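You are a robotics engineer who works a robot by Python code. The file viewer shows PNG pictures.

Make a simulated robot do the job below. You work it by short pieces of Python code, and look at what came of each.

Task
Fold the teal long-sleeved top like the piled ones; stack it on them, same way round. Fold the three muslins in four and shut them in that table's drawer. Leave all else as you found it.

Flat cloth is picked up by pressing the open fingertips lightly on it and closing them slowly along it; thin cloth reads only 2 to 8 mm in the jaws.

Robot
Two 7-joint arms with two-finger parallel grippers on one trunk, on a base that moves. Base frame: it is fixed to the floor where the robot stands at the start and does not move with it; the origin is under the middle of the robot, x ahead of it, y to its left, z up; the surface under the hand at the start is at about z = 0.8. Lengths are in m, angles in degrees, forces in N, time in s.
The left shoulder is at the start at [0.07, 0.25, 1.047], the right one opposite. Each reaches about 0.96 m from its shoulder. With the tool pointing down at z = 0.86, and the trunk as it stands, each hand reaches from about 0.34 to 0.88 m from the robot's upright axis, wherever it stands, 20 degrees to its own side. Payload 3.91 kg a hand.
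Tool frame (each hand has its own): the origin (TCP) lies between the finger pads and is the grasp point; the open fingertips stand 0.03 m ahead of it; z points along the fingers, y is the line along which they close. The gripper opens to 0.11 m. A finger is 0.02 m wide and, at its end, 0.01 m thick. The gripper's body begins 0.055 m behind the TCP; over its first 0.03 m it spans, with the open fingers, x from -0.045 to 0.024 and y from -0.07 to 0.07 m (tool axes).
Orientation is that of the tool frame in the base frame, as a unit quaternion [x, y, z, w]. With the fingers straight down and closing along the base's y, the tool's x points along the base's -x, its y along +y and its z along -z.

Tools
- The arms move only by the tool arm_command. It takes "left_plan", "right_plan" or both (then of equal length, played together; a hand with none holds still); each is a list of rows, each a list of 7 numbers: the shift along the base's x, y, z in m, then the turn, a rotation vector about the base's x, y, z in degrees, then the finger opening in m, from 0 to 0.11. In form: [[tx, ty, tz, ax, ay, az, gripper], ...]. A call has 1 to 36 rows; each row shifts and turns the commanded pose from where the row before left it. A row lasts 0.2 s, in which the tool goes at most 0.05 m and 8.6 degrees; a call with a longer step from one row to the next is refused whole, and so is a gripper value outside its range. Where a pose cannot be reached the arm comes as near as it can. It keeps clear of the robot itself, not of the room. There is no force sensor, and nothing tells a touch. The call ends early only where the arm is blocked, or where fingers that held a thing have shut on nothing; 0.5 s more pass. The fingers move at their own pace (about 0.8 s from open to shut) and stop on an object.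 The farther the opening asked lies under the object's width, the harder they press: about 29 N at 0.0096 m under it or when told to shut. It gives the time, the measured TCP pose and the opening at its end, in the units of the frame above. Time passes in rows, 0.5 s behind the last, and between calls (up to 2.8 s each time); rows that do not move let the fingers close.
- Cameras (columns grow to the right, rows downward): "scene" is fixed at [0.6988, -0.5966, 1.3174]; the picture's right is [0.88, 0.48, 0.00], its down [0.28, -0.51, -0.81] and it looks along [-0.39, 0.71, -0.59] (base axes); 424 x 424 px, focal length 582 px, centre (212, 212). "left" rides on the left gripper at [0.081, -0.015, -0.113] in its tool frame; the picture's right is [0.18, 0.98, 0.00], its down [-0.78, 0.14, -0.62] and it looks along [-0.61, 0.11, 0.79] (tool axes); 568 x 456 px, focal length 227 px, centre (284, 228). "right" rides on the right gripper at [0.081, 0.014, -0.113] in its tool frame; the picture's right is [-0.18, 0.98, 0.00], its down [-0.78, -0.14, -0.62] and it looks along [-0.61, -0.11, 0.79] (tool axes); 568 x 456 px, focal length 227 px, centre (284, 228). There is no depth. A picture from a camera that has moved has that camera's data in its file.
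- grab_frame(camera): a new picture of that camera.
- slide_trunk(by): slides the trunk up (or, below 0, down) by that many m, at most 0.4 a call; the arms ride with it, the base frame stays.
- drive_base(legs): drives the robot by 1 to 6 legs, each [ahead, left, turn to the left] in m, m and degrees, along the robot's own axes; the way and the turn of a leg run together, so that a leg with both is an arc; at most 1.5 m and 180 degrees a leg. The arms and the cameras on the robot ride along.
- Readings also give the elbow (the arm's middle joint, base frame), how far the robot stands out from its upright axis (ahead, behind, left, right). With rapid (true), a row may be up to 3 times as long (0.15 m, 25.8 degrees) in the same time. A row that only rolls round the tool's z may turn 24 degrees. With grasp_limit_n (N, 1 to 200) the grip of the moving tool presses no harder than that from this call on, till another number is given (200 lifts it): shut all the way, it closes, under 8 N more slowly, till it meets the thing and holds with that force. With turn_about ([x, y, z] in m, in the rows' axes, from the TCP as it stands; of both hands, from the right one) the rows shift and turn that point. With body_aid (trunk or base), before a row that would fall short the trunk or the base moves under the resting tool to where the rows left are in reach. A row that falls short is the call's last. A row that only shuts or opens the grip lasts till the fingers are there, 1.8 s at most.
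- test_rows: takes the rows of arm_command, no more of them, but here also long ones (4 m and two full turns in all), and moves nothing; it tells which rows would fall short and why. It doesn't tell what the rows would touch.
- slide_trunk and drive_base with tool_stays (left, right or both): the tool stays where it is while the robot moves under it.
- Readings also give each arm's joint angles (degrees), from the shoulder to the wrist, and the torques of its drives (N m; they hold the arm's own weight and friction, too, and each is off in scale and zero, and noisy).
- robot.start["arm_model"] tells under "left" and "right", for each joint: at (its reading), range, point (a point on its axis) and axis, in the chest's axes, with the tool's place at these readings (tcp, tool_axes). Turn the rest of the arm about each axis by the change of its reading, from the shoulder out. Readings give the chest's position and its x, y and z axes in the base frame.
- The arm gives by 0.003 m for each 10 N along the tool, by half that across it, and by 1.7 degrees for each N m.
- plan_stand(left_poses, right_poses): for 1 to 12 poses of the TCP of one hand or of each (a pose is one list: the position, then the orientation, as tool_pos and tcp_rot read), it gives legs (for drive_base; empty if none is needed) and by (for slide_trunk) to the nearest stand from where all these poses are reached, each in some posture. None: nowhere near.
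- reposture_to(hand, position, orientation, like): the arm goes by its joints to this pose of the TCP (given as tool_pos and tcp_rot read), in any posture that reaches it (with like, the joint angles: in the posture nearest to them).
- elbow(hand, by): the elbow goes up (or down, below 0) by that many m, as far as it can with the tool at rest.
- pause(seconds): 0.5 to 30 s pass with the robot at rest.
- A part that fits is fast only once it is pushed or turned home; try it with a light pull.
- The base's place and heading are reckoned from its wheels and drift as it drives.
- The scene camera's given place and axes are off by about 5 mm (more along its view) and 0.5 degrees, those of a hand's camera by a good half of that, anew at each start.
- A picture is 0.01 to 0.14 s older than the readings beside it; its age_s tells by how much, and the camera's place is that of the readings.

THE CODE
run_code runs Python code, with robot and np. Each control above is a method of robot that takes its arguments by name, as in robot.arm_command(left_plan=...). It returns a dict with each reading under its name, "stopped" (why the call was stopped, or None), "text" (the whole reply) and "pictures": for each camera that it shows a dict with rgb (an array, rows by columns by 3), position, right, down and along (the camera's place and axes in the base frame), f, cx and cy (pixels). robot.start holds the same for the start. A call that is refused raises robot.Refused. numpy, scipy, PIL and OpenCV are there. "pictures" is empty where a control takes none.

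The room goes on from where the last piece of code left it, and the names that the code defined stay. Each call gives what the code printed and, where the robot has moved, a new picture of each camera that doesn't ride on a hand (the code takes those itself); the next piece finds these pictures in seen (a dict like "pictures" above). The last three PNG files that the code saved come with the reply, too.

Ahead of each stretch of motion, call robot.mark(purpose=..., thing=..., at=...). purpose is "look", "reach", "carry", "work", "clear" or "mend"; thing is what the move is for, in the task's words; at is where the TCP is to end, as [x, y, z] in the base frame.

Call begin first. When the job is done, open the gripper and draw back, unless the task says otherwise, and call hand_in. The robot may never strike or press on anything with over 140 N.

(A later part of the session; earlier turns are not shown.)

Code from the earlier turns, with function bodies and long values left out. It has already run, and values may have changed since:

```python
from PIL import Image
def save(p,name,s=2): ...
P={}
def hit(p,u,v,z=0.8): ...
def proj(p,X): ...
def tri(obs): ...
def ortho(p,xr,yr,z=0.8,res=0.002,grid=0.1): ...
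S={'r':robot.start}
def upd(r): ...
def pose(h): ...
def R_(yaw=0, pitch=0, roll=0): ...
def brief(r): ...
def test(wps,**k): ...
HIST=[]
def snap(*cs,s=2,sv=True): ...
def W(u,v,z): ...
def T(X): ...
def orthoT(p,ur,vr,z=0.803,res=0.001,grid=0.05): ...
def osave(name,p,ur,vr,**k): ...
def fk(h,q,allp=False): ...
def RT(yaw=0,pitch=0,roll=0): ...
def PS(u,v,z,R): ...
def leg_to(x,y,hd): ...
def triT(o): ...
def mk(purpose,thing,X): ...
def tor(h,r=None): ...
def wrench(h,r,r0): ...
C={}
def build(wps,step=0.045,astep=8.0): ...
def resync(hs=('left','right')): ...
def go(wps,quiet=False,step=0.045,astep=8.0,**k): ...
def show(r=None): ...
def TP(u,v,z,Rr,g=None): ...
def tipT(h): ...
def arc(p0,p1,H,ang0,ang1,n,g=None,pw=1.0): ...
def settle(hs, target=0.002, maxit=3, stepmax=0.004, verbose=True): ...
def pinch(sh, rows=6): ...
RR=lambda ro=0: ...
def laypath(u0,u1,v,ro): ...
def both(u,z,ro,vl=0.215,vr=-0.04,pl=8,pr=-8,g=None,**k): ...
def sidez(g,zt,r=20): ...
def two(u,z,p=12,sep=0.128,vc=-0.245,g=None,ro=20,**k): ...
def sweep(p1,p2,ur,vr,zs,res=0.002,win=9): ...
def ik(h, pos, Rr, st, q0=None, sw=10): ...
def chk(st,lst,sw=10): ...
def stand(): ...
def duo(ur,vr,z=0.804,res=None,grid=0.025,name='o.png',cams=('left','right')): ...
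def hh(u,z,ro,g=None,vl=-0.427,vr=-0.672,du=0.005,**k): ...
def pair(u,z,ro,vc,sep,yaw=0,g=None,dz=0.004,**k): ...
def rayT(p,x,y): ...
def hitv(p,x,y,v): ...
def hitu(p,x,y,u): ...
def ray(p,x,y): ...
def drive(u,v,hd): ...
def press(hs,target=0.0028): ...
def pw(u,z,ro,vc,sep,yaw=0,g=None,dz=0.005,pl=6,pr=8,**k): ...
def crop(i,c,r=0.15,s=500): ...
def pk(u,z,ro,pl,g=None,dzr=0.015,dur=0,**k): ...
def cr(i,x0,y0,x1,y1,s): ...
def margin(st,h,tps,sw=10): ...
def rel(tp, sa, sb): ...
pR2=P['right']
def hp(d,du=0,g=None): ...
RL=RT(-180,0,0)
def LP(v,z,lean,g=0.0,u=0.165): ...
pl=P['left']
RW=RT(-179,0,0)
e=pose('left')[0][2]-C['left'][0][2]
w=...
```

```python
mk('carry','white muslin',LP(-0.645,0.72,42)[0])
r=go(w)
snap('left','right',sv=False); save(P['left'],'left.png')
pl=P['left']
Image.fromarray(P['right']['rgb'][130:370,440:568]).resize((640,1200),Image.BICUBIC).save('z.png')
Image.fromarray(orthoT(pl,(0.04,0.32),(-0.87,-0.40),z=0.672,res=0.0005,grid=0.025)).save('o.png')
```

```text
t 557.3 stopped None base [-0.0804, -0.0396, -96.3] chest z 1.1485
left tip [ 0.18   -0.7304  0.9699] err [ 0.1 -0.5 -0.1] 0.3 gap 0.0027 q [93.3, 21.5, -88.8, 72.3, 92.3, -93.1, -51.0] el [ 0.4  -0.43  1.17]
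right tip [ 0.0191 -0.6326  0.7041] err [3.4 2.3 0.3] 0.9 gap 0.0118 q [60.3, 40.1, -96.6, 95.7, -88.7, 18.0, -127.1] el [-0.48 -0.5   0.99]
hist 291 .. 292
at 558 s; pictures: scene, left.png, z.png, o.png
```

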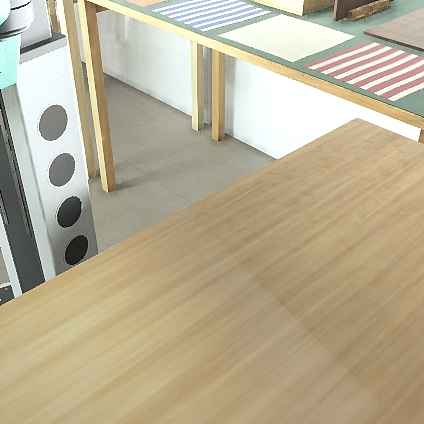

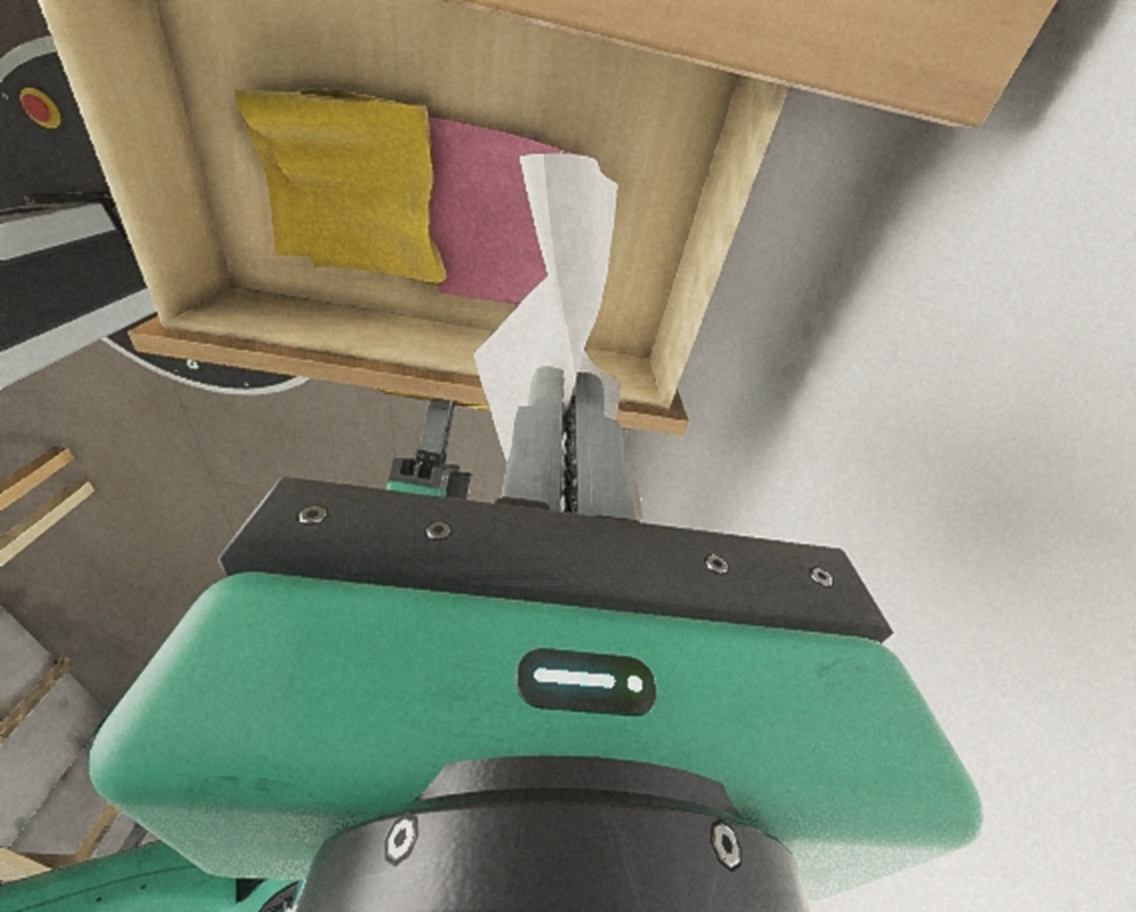

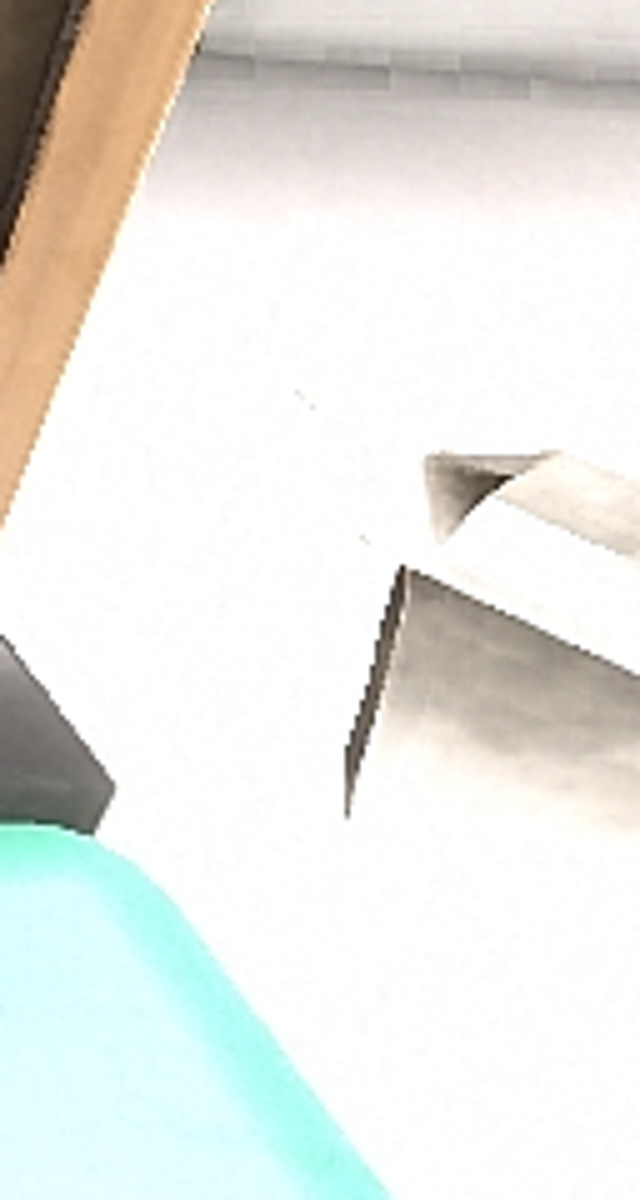

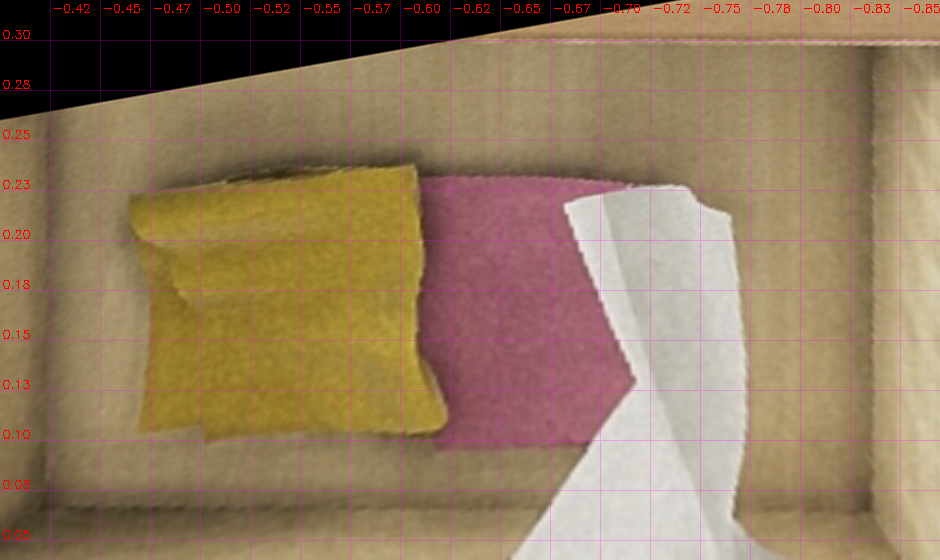

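```python
r=go([{'left':LP(-0.775,0.87,12,u=0.168),'n':4},{'left':LP(-0.80,0.815,23,u=0.168),'n':3}])
snap('left')
pl=P['left']
Image.fromarray(orthoT(pl,(0.04,0.30),(-0.87,-0.56),z=0.685,res=0.0004,grid=0.025)).save('o.png')
```

```text
t 560.7 stopped None base [-0.0804, -0.0396, -96.3] chest z 1.1495
left tip [ 0.1681 -0.7998  0.8148] err [ 0.3  0.2 -0.2] 0.3 gap 0.0027 q [81.5, 21.1, -95.8, 73.4, 68.0, -62.4, -43.0] el [ 0.39 -0.43  1.09]
right tip [ 0.019  -0.6327  0.704 ] err [3.4 2.3 0.3] 0.8 gap 0.0118 q [60.3, 40.0, -96.6, 95.6, -88.5, 17.9, -127.3] el [-0.48 -0.5   0.99]
hist 293 .. 293
at 561 s; pictures: scene, left.png, o.png
```

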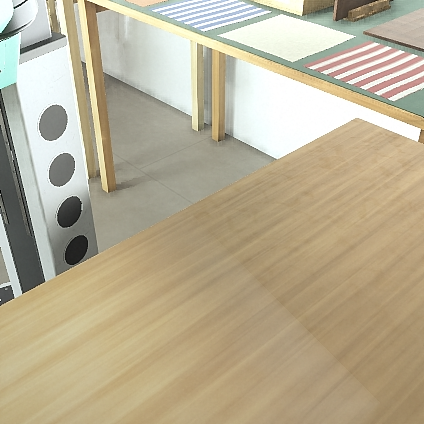

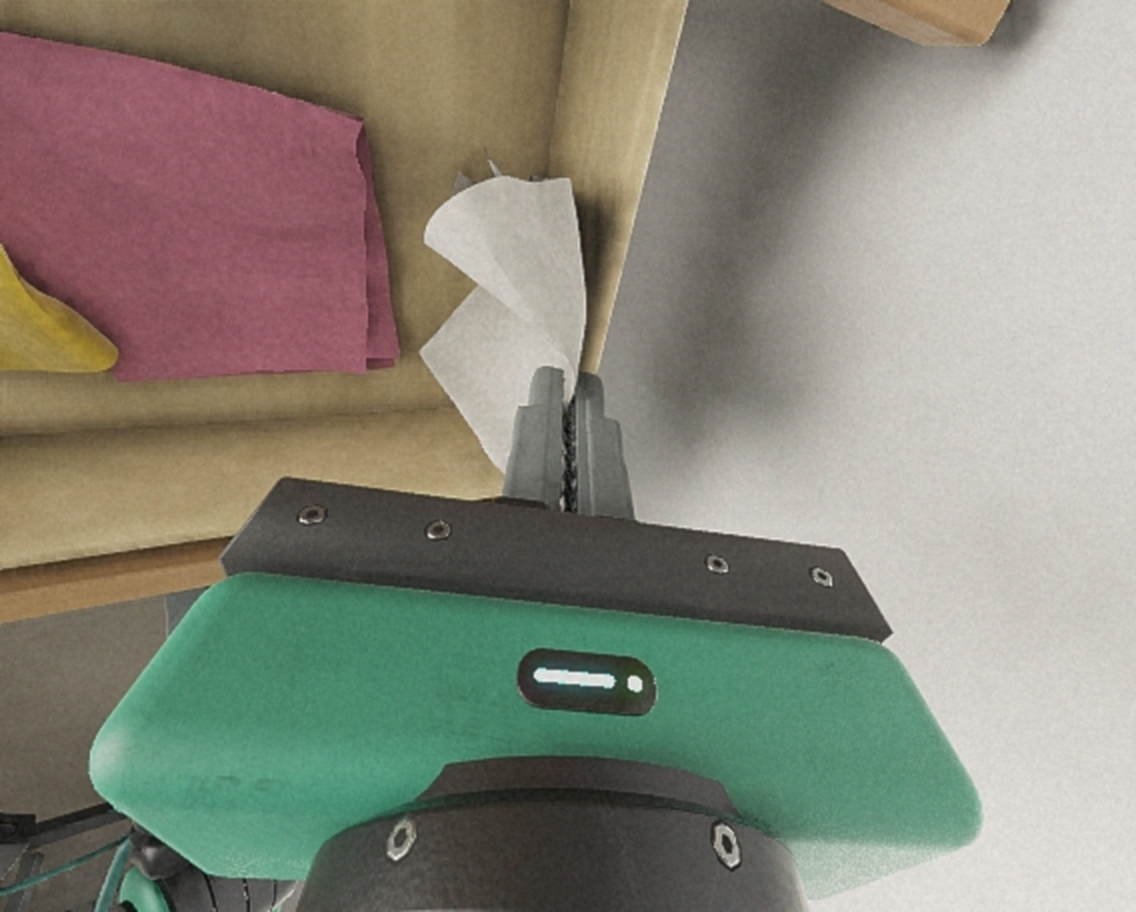

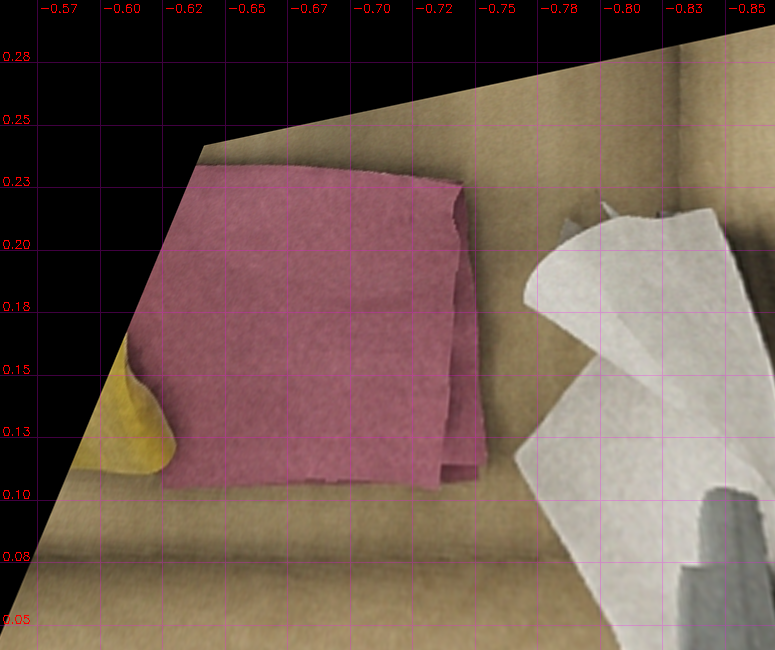

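```python
r=go([{'left':LP(-0.795,0.812,7,u=0.19),'n':3}])
snap('left')
pl=P['left']
Image.fromarray(orthoT(pl,(0.04,0.30),(-0.87,-0.56),z=0.685,res=0.0004,grid=0.025)).save('o.png')
```

```text
t 562.6 stopped None base [-0.0804, -0.0396, -96.3] chest z 1.1495
left tip [ 0.1896 -0.7941  0.8119] err [-0.3  0.9 -0.1] 0.3 gap 0.0027 q [81.7, 16.1, -93.2, 58.6, 82.2, -75.0, -57.5] el [ 0.36 -0.44  1.09]
right tip [ 0.0191 -0.6326  0.7041] err [3.4 2.3 0.3] 0.9 gap 0.0118 q [60.3, 40.0, -96.6, 95.6, -88.5, 17.9, -127.3] el [-0.48 -0.5   0.99]
hist 294 .. 294
at 563 s; pictures: scene, left.png, o.png
```

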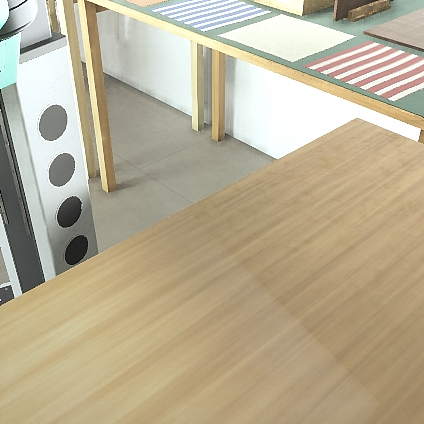

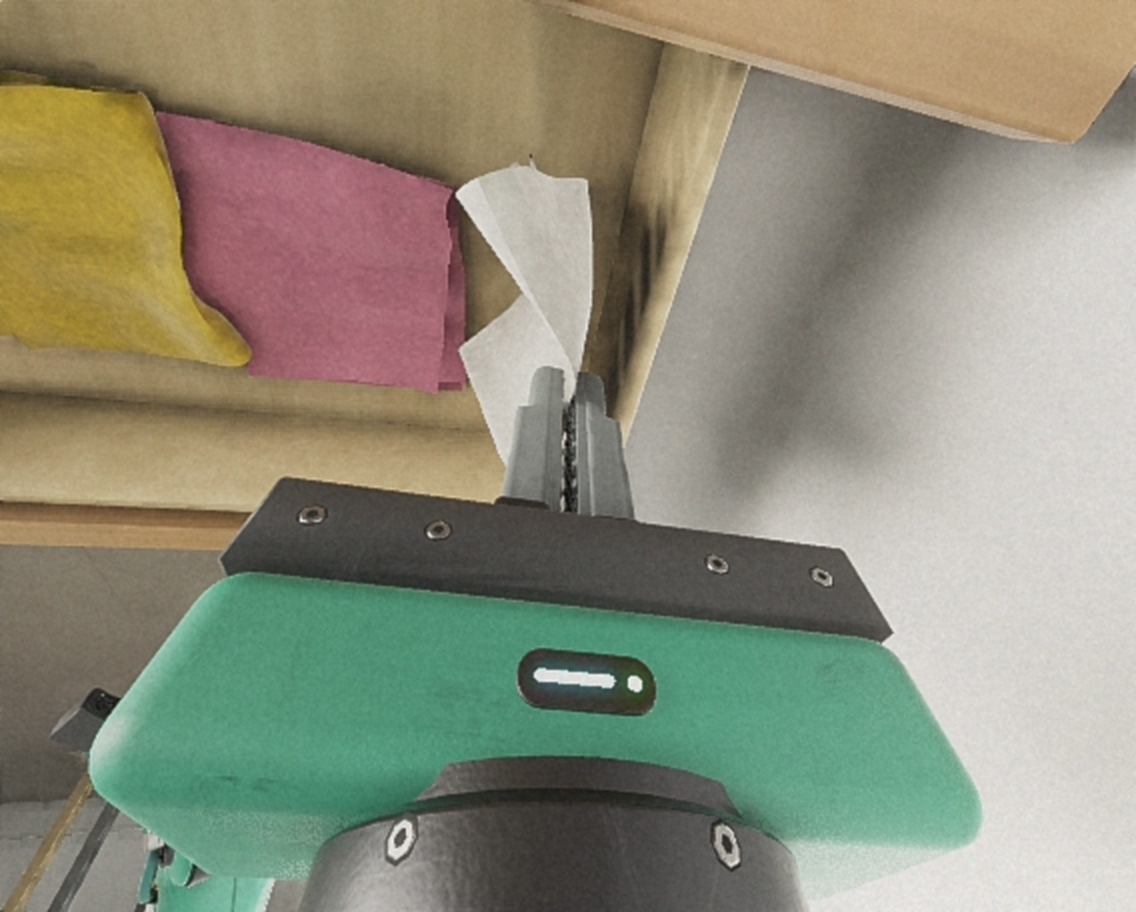

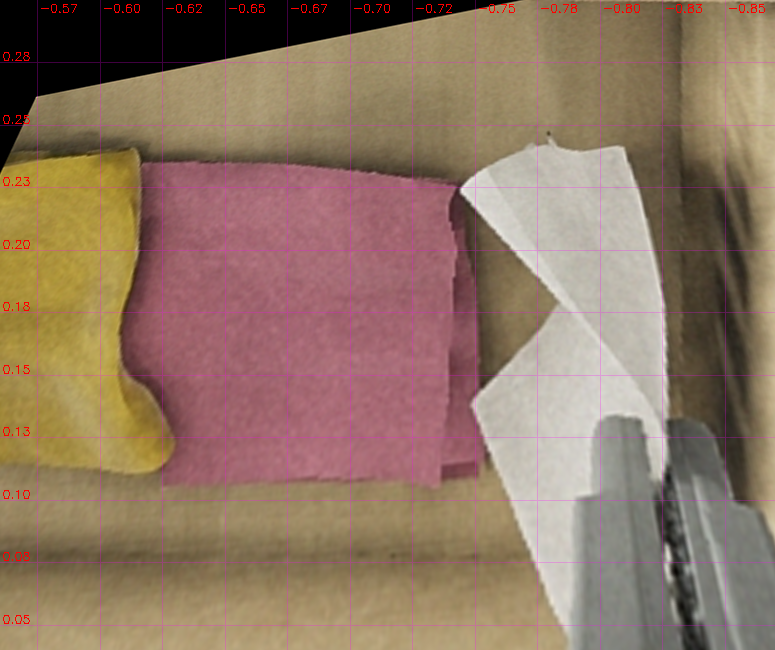

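```python
r=go([{'left':LP(-0.812,0.808,7,u=0.19),'n':2},{'left':LP(-0.806,0.79,10,u=0.188),'n':2},{'left':LP(-0.762,0.764,18,u=0.18),'n':3},{'left':LP(-0.708,0.741,30,u=0.172),'n':3},{'left':LP(-0.655,0.724,42,u=0.167),'n':3}])
snap('left')
pl=P['left']
Image.fromarray(orthoT(pl,(0.04,0.30),(-0.86,-0.50),z=0.685,res=0.0004,grid=0.025)).save('o.png')
```

```text
t 566.7 stopped None base [-0.0804, -0.0396, -96.3] chest z 1.1497
left tip [ 0.168  -0.6539  0.7238] err [ 1.1  1.  -0.2] 0.3 gap 0.0027 q [66.7, 36.3, -101.9, 105.9, 19.1, -59.1, -6.3] el [ 0.47 -0.34  1.01]
right tip [ 0.019  -0.6328  0.704 ] err [3.4 2.2 0.3] 0.8 gap 0.0118 q [60.2, 40.0, -96.5, 95.4, -88.2, 18.1, -127.7] el [-0.47 -0.5   0.99]
hist 295 .. 295
at 567 s; pictures: scene, left.png, o.png
```

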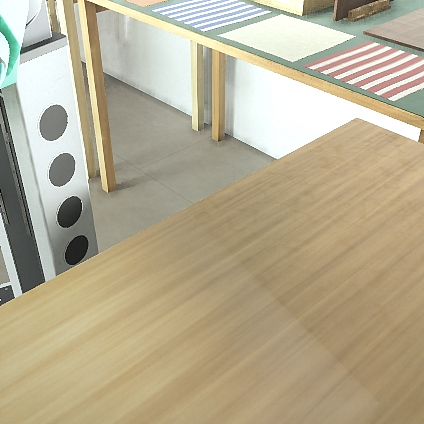

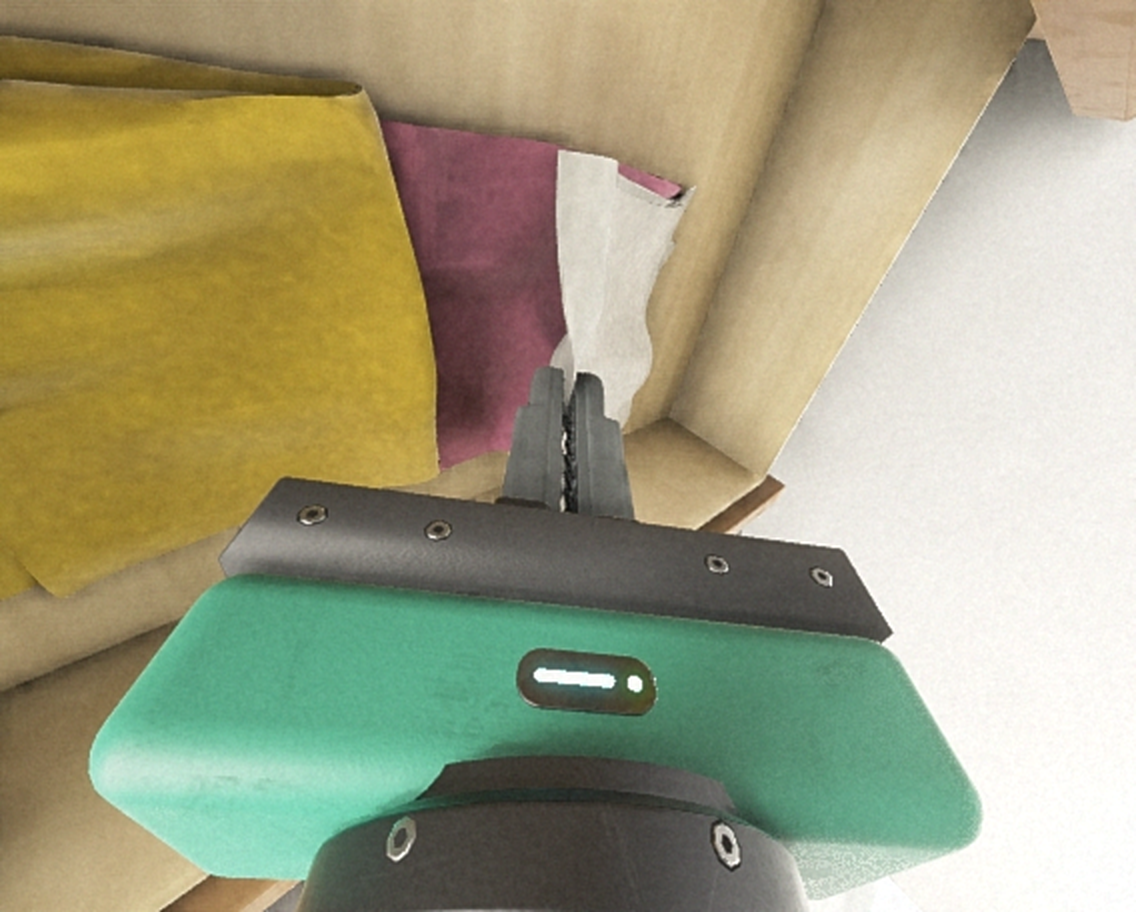

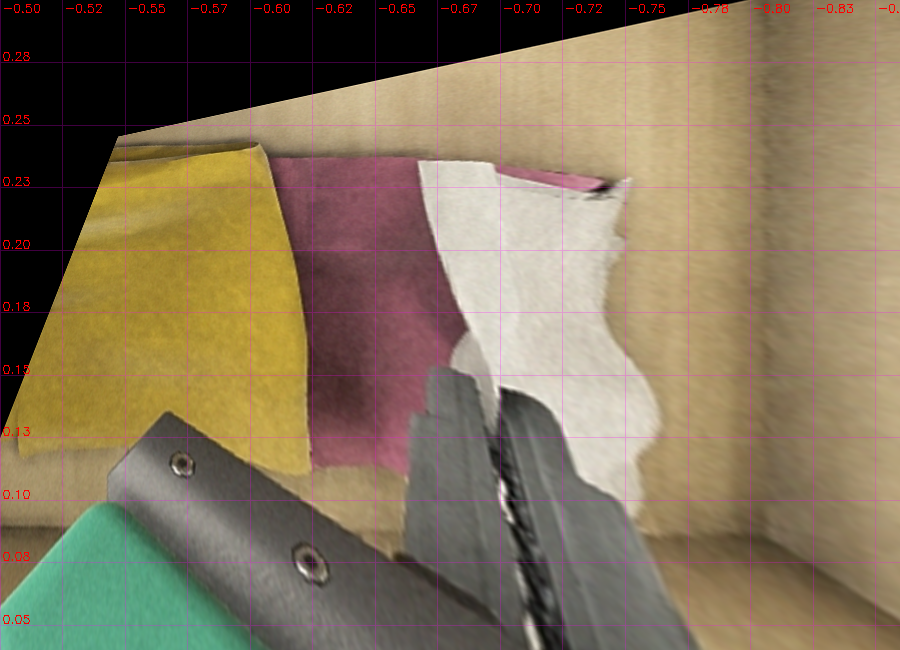

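```python
mk('clear','white muslin',LP(-0.62,0.87,0)[0])
r=go([{'left':LP(-0.652,0.715,42,u=0.167),'n':1},{'left':LP(-0.648,0.715,42,0.022,u=0.167),'n':2},{'left':LP(-0.612,0.718,42,0.022,u=0.167),'n':3},{'left':LP(-0.605,0.765,32,0.03,u=0.167),'n':2},{'left':LP(-0.62,0.87,6,0.06,u=0.185),'n':4}])
snap('left')
pl=P['left']
Image.fromarray(orthoT(pl,(0.04,0.30),(-0.82,-0.44),z=0.685,res=0.0004,grid=0.025)).save('o.png')
Image.fromarray(pl['rgb'][55:205,230:390]).resize((1120,1050),Image.BICUBIC).save('z.png')
```

```text
t 570.3 stopped None base [-0.0804, -0.0396, -96.3] chest z 1.1497
left tip [ 0.1851 -0.6203  0.869 ] err [ 0.1 -0.3 -1. ] 0.3 gap 0.0599 q [86.7, 35.6, -94.6, 102.3, 80.8, -80.7, -34.2] el [ 0.48 -0.37  1.13]
right tip [ 0.019  -0.6328  0.704 ] err [3.4 2.2 0.3] 0.8 gap 0.0118 q [60.2, 40.0, -96.6, 95.5, -88.4, 18.0, -127.5] el [-0.48 -0.5   0.99]
hist 296 .. 296
at 570 s; pictures: scene, left.png, o.png, z.png
```

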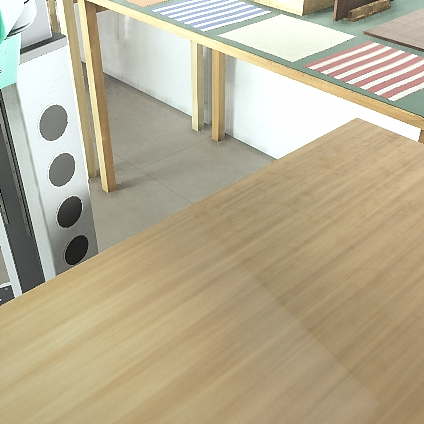

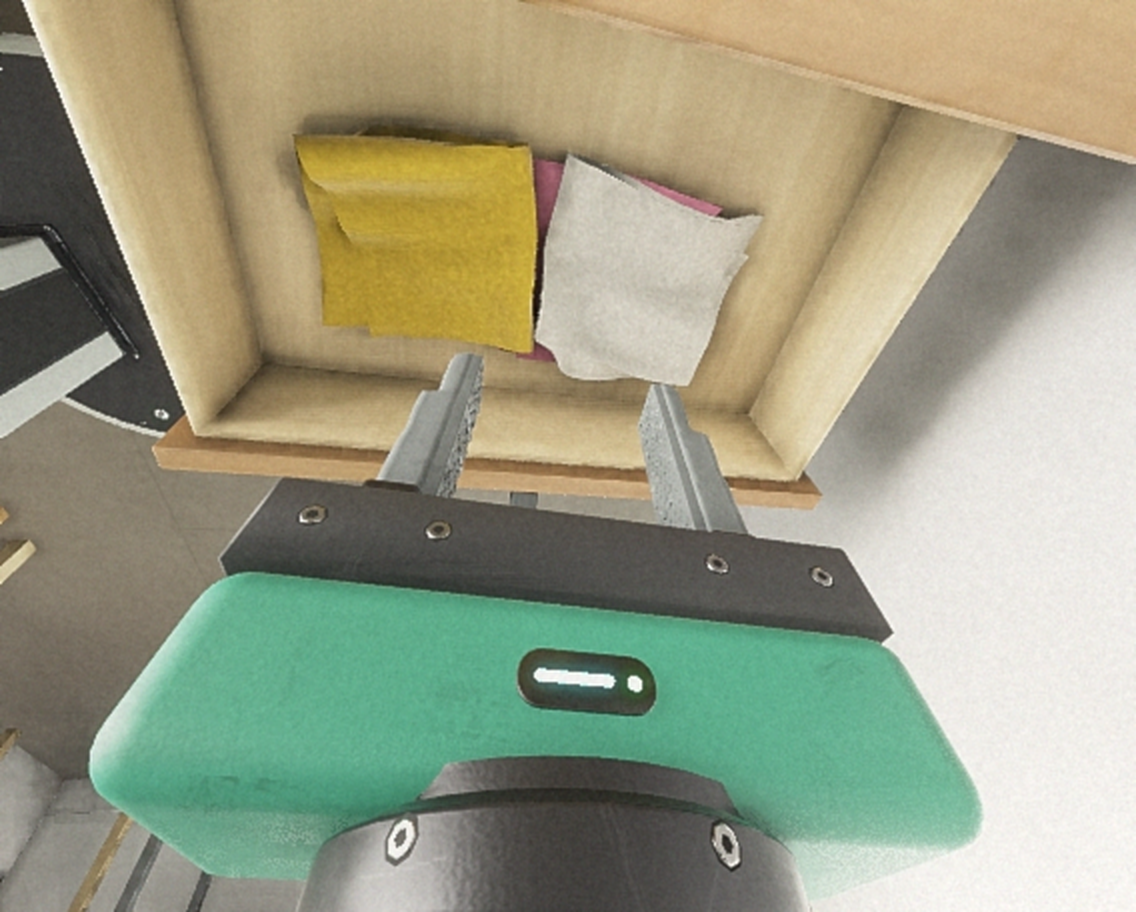

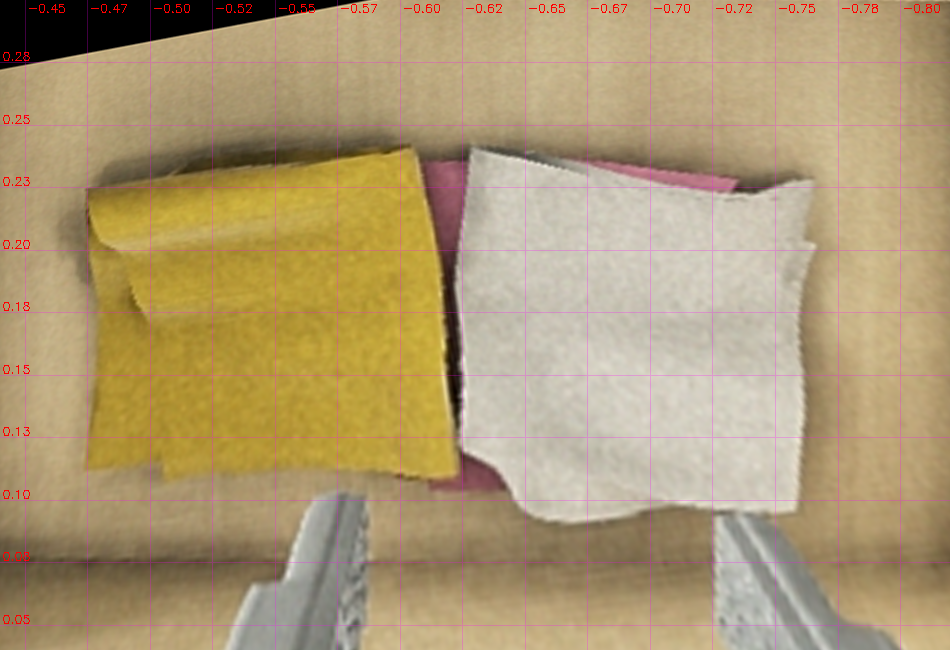

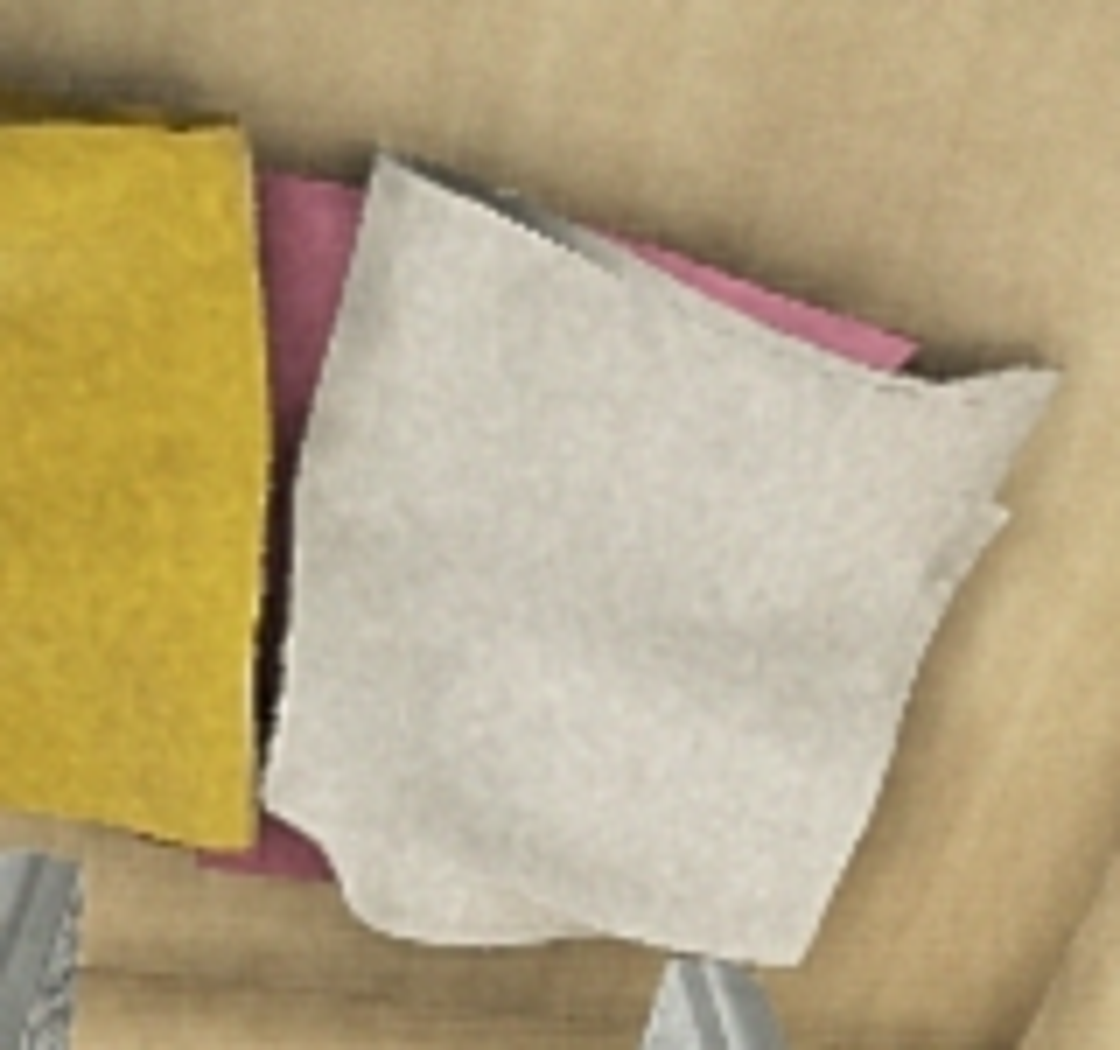

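```python
a=HIST[296][1]; b=HIST[291][1]; c=HIST[294][1]; d=HIST[285][1]; e=HIST[293][1]; f=HIST[295][1]
def t(*o): return triT([(p,x/2,y/2) for p,x,y in o])
print('yel far-left',t((a,295,135),(b,237,92),(d,445,159)))
print('yel far-right',t((a,528,146),(b,428,106),(c,143,92),(d,657,178)))
print('yel near-right',t((a,531,350),(b,443,280),(c,249,360),(d,630,368)))
print('yel near-left',t((a,324,324),(b,277,254),(d,442,327)))
print('yel top corner',t((a,370,335),(b,316,266),(d,478,342)))
print('pink far right',t((e,362,121),(c,455,187)), 'now',np.round(T(hit(a,722/2,207/2,0.685)),3),np.round(T(hit(a,722/2,207/2,0.70)),3))
Image.fromarray(f['rgb'][10:150,0:370]).resize((1480,560),Image.BICUBIC).save('z.png')
```

```text
yel far-left (array([ 0.2241, -0.4774,  0.692 ]), [array([-0.2,  1.4]), array([ 0.1, -0.7]), array([ 0.2, -0.5])])
yel far-right (array([ 0.2385, -0.6067,  0.6704]), [array([1.3, 1.7]), array([-0.9, -0.5]), array([1.4, 1.6]), array([-0.4, -2.1])])
yel near-right (array([ 0.1101, -0.6232,  0.6793]), [array([ 0.4, -0.5]), array([0.5, 0.2]), array([-0.2,  2.2]), array([-0.5, -1.4])])
yel near-left (array([ 0.1032, -0.4679,  0.6665]), [array([0.1, 0.8]), array([ 0.1, -0.3]), array([-0.1, -0.5])])
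yel top corner (array([ 0.0945, -0.4974,  0.6587]), [array([-0.3,  0.9]), array([-0.1,  0.3]), array([ 0.6, -1.2])])
pink far right (array([ 0.2273, -0.744 ,  0.6886]), [array([-0.4, -0.8]), array([0.3, 0.7])]) now [ 0.229 -0.734  0.685] [ 0.231 -0.728  0.7  ]
at 570 s; pictures: z.png
```

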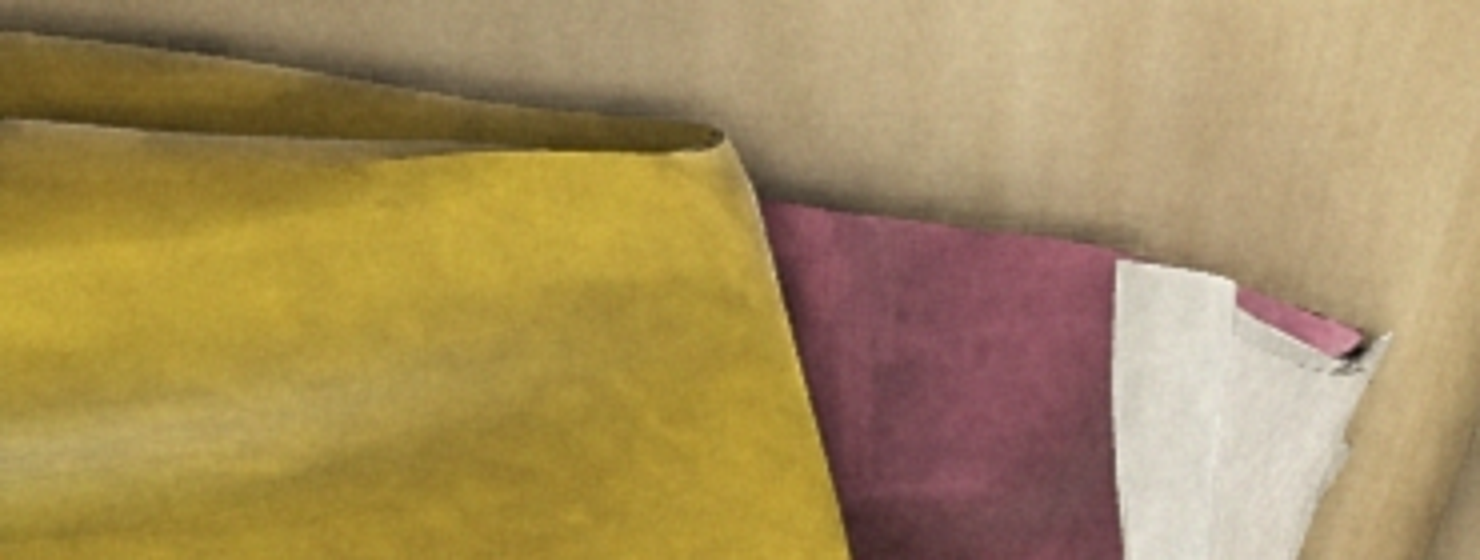

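```python
RE=RT(-85,12,0)
Lend=TP(0.57,-0.34,1.03,RE,0.08)
w=[{'left':TP(0.29,-0.56,0.95,RT(-155,3,3),0.07),'right':hp(0.016,-0.225),'n':4},
   {'left':Lend,'right':hp(0.016,-0.025),'n':10},
   {'right':hp(0.016,0.0),'n':3}]
test(w)
chk(stand(),[('mid','left',w[0]['left']),('end','left',Lend)],sw=0)
# where would the pile fall in the left picture?
cam=dict(position=Lend[0]+RE.apply([0.081,-0.015,-0.113]),right=RE.apply([0.18,0.98,0]),down=RE.apply([-0.78,0.14,-0.62]),along=RE.apply([-0.61,0.11,0.79]),f=227,cx=284,cy=228)
print(proj(cam,np.array([W(u,v,0.89) for u in (0.77,0.955) for v in (-0.16,-0.35)]))[0])
```

```text
17 rows: every row is in reach
mid        left  err 0.000 margin  28(J6) q [ 92  52 -90 109  90 -87 -20] el [ 0.55 -0.27  1.16] sw 0 wr [ 0.3  -0.54  1.17]
end        left  err 0.000 margin  28(J4) q [ 61 105 -52 116  99 -84   7] el [0.56 0.07 1.2 ] sw -0 wr [ 0.57 -0.29  1.25]
[[642.24768898 -70.24384925]
 [432.93069789 162.41309421]
 [795.32634267  25.15196927]
 [540.63949703 193.69322718]]
at 570 s; pictures: scene
```

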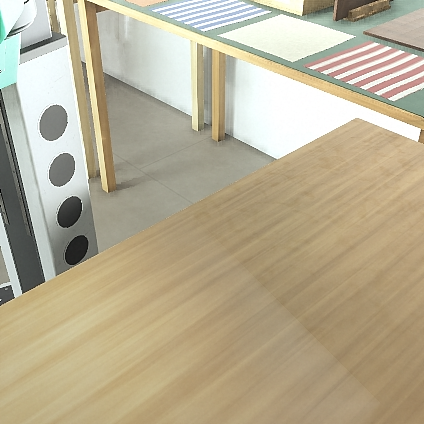

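```python
def camof(tp):
    R=tp[1]; return dict(position=tp[0]+R.apply([0.081,-0.015,-0.113]),right=R.apply([0.18,0.98,0]),down=R.apply([-0.78,0.14,-0.62]),along=R.apply([-0.61,0.11,0.79]),f=227,cx=284,cy=228)
PP=np.array([W(u,v,0.89) for u in (0.77,0.955) for v in (-0.16,-0.35)])
for (u,v,z,yaw,pit,rol) in [(0.62,-0.33,1.03,-60,10,15),(0.63,-0.35,1.03,-70,0,20),(0.62,-0.36,1.03,-45,15,10),(0.64,-0.36,1.02,-80,0,25),(0.62,-0.30,1.03,-30,20,0)]:
    tp=TP(u,v,z,RT(yaw,pit,rol),0.08); print((u,v,z,yaw,pit,rol),np.round(proj(camof(tp),PP)[0]).astype(int).tolist()); chk(stand(),[('end','left',tp)],sw=0)
```

```text
(0.62, -0.33, 1.03, -60, 10, 15) [[448, 61], [327, 180], [482, 144], [383, 217]]
end        left  err 0.000 margin  19(J6) q [ 52 101 -43 116  82 -96  33] el [0.57 0.04 1.2 ] sw -0 wr [ 0.55 -0.32  1.24]
(0.63, -0.35, 1.03, -70, 0, 20) [[424, 25], [328, 171], [477, 106], [393, 203]]
end        left  err 0.000 margin   0(J3) q [ 160   90 -147  109   76 -111   23] el [ 0.59 -0.02  1.16] sw -8 wr [ 0.56 -0.38  1.24]
(0.62, -0.36, 1.03, -45, 15, 10) [[477, 95], [333, 177], [473, 182], [369, 227]]
end        left  err 0.000 margin  21(J6) q [ 39  99 -30 113  82 -94  49] el [0.58 0.02 1.2 ] sw -0 wr [ 0.55 -0.35  1.24]
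(0.64, -0.36, 1.02, -80, 0, 25) [[413, -48], [327, 148], [485, 39], [402, 167]]
end        left  err 0.000 margin  13(J6) q [  10   95   -3  111   73 -102   16] el [ 0.59 -0.01  1.19] sw -0 wr [ 0.55 -0.38  1.22]
(0.62, -0.3, 1.03, -30, 20, 0) [[423, 167], [292, 193], [411, 234], [318, 245]]
end        left  err 0.000 margin  23(J4) q [ 70 110 -61 121  83 -86  62] el [0.55 0.11 1.2 ] sw -0 wr [ 0.55 -0.26  1.24]
at 570 s; pictures: none, as the robot has not moved
```

```python
Lend=TP(0.62,-0.35,1.03,RT(-60,12,12),0.08)
w=[{'left':TP(0.29,-0.56,0.95,RT(-152,3,3),0.07),'right':hp(0.016,-0.225),'n':4},
   {'left':Lend,'right':hp(0.016,-0.025),'n':12},
   {'right':hp(0.016,0.0),'n':3}]
t_=test(w)
if 'every row' in t_['text']:
    mk('work','drawer',hp(0.016,0)[0])
    r0=S['r']; r=go(w); print(wrench('right',r,r0))
    snap('left','right')
```

```text
19 rows: every row is in reach
t 575.2 stopped None base [-0.0804, -0.0396, -96.3] chest z 1.149
left tip [ 0.6206 -0.3499  1.0301] err [0.7 0.  0.1] 0.4 gap 0.0798 q [96.4, 97.1, -80.9, 115.1, 78.9, -101.2, 31.7] el [0.58 0.03 1.15]
right tip [ 0.278  -0.6344  0.7048] err [2.4 0.6 1.1] 0.8 gap 0.0118 q [61.7, 5.0, -95.1, 67.3, -101.5, 21.3, -108.6] el [-0.24 -0.53  0.96]
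[ 4.2 12.7 -2.9]
hist 297 .. 298
at 575 s; pictures: scene, left.png, right.png
```

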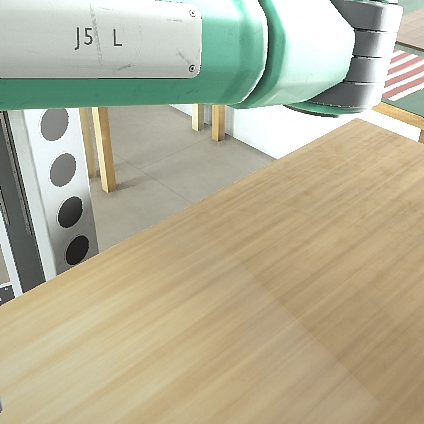

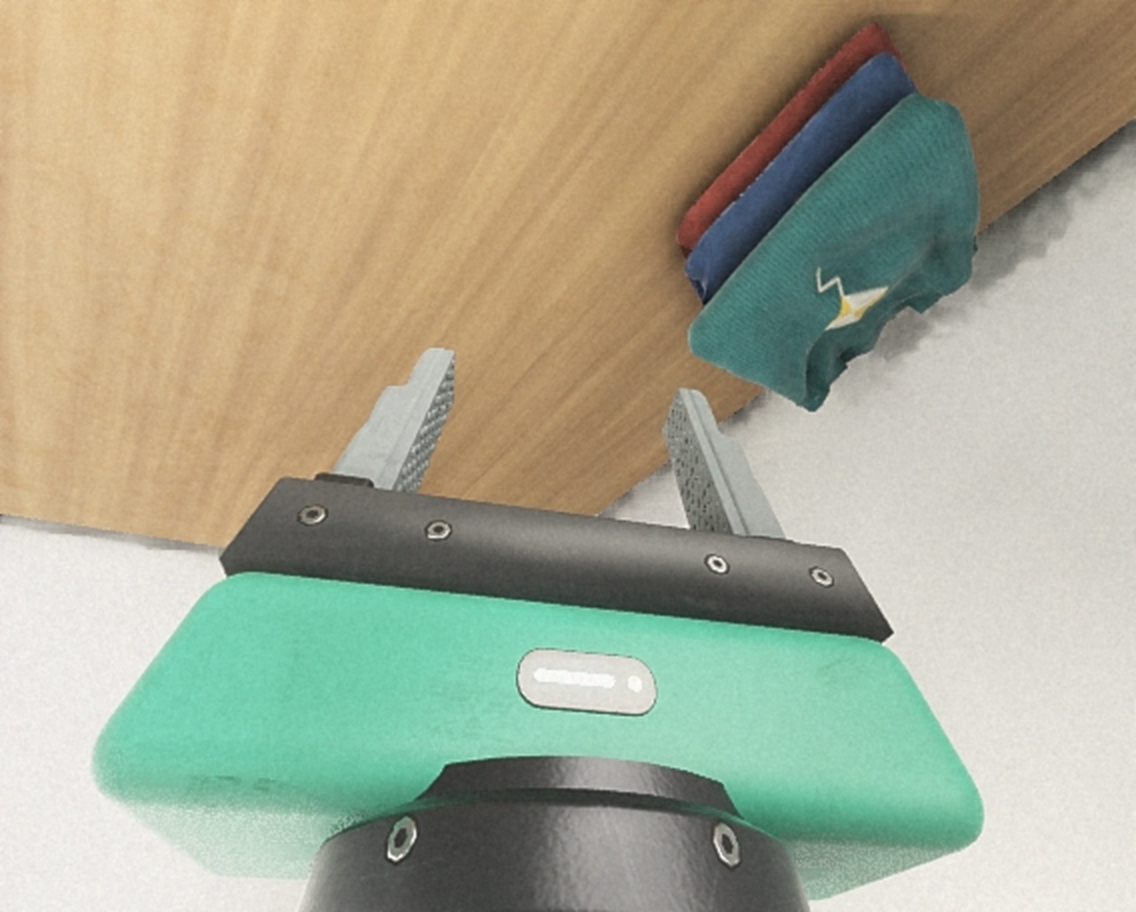

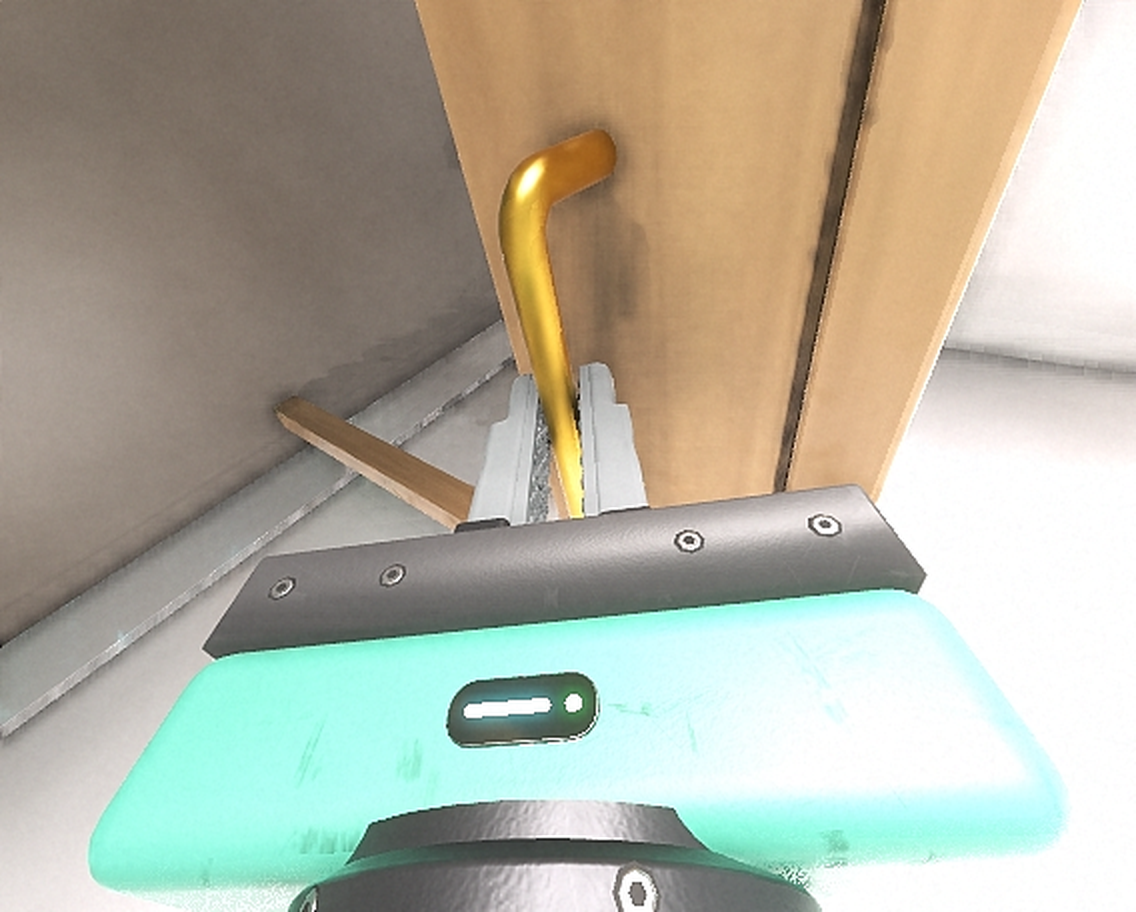

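```python
r0=S['r']; u0=T(pose('right')[0])[0]
r=go([{'right':hp(0.016,0.004),'n':2}]); print('moved mm',round((T(pose('right')[0])[0]-u0)*1000,1),'force change',wrench('right',r,r0))
snap('right',sv=False)
a=HIST[298][1]['rgb'].astype(int); b=P['right']['rgb'].astype(int)
Image.fromarray(np.hstack([a[0:250,380:568],b[0:250,380:568]]).astype(np.uint8)).resize((1128,750),Image.BICUBIC).save('z.png')
```

```text
t 575.9 stopped None base [-0.0805, -0.0395, -96.3] chest z 1.149
left tip [ 0.6196 -0.3499  1.0306] err [-0.4  0.   0.6] 0.4 gap 0.0798 q [96.4, 97.1, -80.9, 115.1, 78.9, -101.2, 31.7] el [0.58 0.03 1.15]
right tip [ 0.278  -0.6345  0.7048] err [-1.6  0.6  1.1] 0.7 gap 0.0118 q [61.7, 4.8, -95.1, 66.9, -101.3, 21.4, -108.9] el [-0.24 -0.53  0.96]
moved mm 0.0 force change [ 5.8  7.9 -1.9]
hist 299 .. 299
at 576 s; pictures: scene, z.png
```

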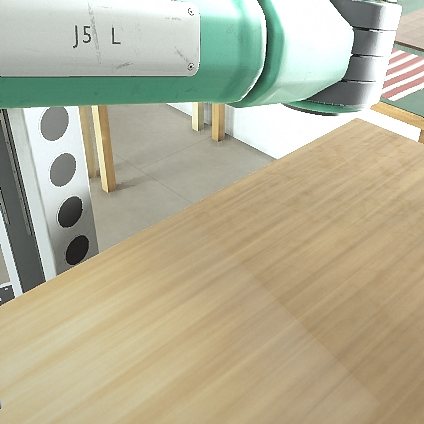

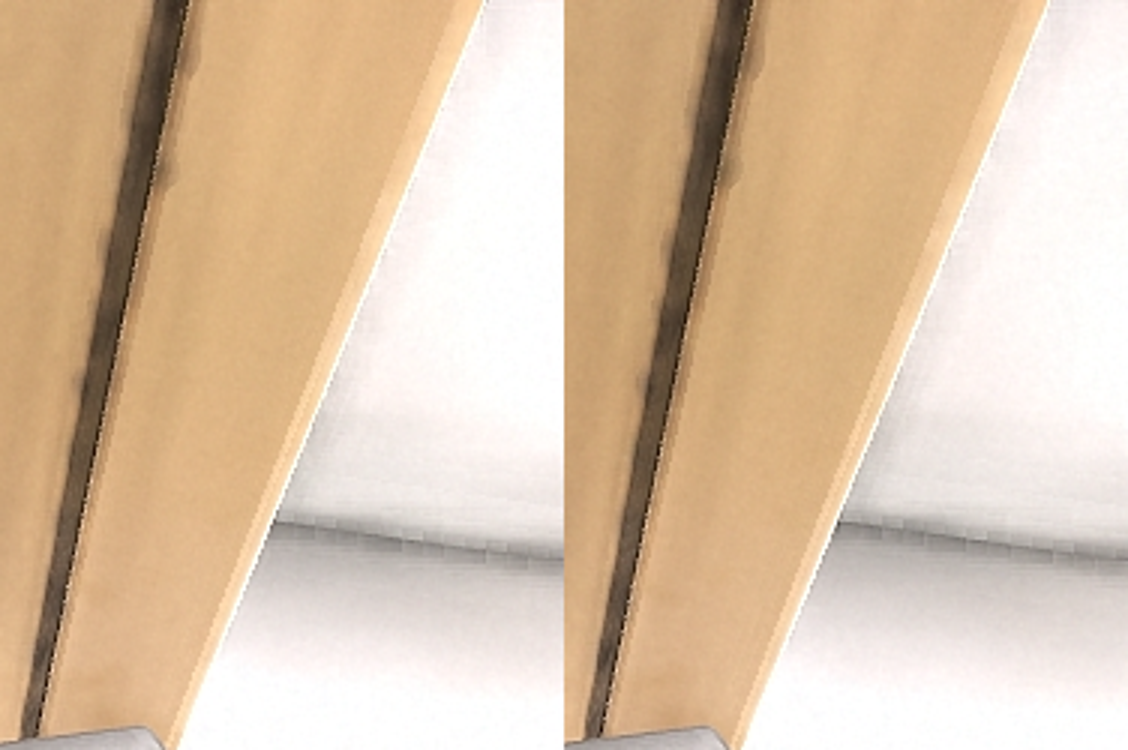

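```python
end=TP(0.13,-0.629,0.82,RT(-90,5,45),0.06)
mk('clear','drawer',end[0])
r=go([{'right':hp(0.016,0.0,0.028),'n':2},{'right':hp(-0.03,0,0.032),'n':3},{'right':end,'n':4}])
snap('right','left')
p=P['right']
Image.fromarray(np.hstack([pR2['rgb'][0:260,220:480],p['rgb'][0:260,220:480]])).resize((1300,650),Image.BICUBIC).save('z.png')
```

```text
t 578.1 stopped None base [-0.0804, -0.0396, -96.3] chest z 1.1476
left tip [ 0.6211 -0.3498  1.0298] err [ 1.2  0.1 -0.2] 0.4 gap 0.0798 q [97.1, 97.1, -81.3, 115.0, 79.0, -101.5, 31.6] el [0.58 0.03 1.15]
right tip [ 0.1352 -0.6267  0.8205] err [5.1 1.9 0.4] 0.8 gap 0.0597 q [73.0, 27.1, -93.9, 98.7, -108.3, 35.4, -92.4] el [-0.38 -0.56  1.04]
hist 300 .. 301
at 578 s; pictures: scene, right.png, left.png, z.png
```

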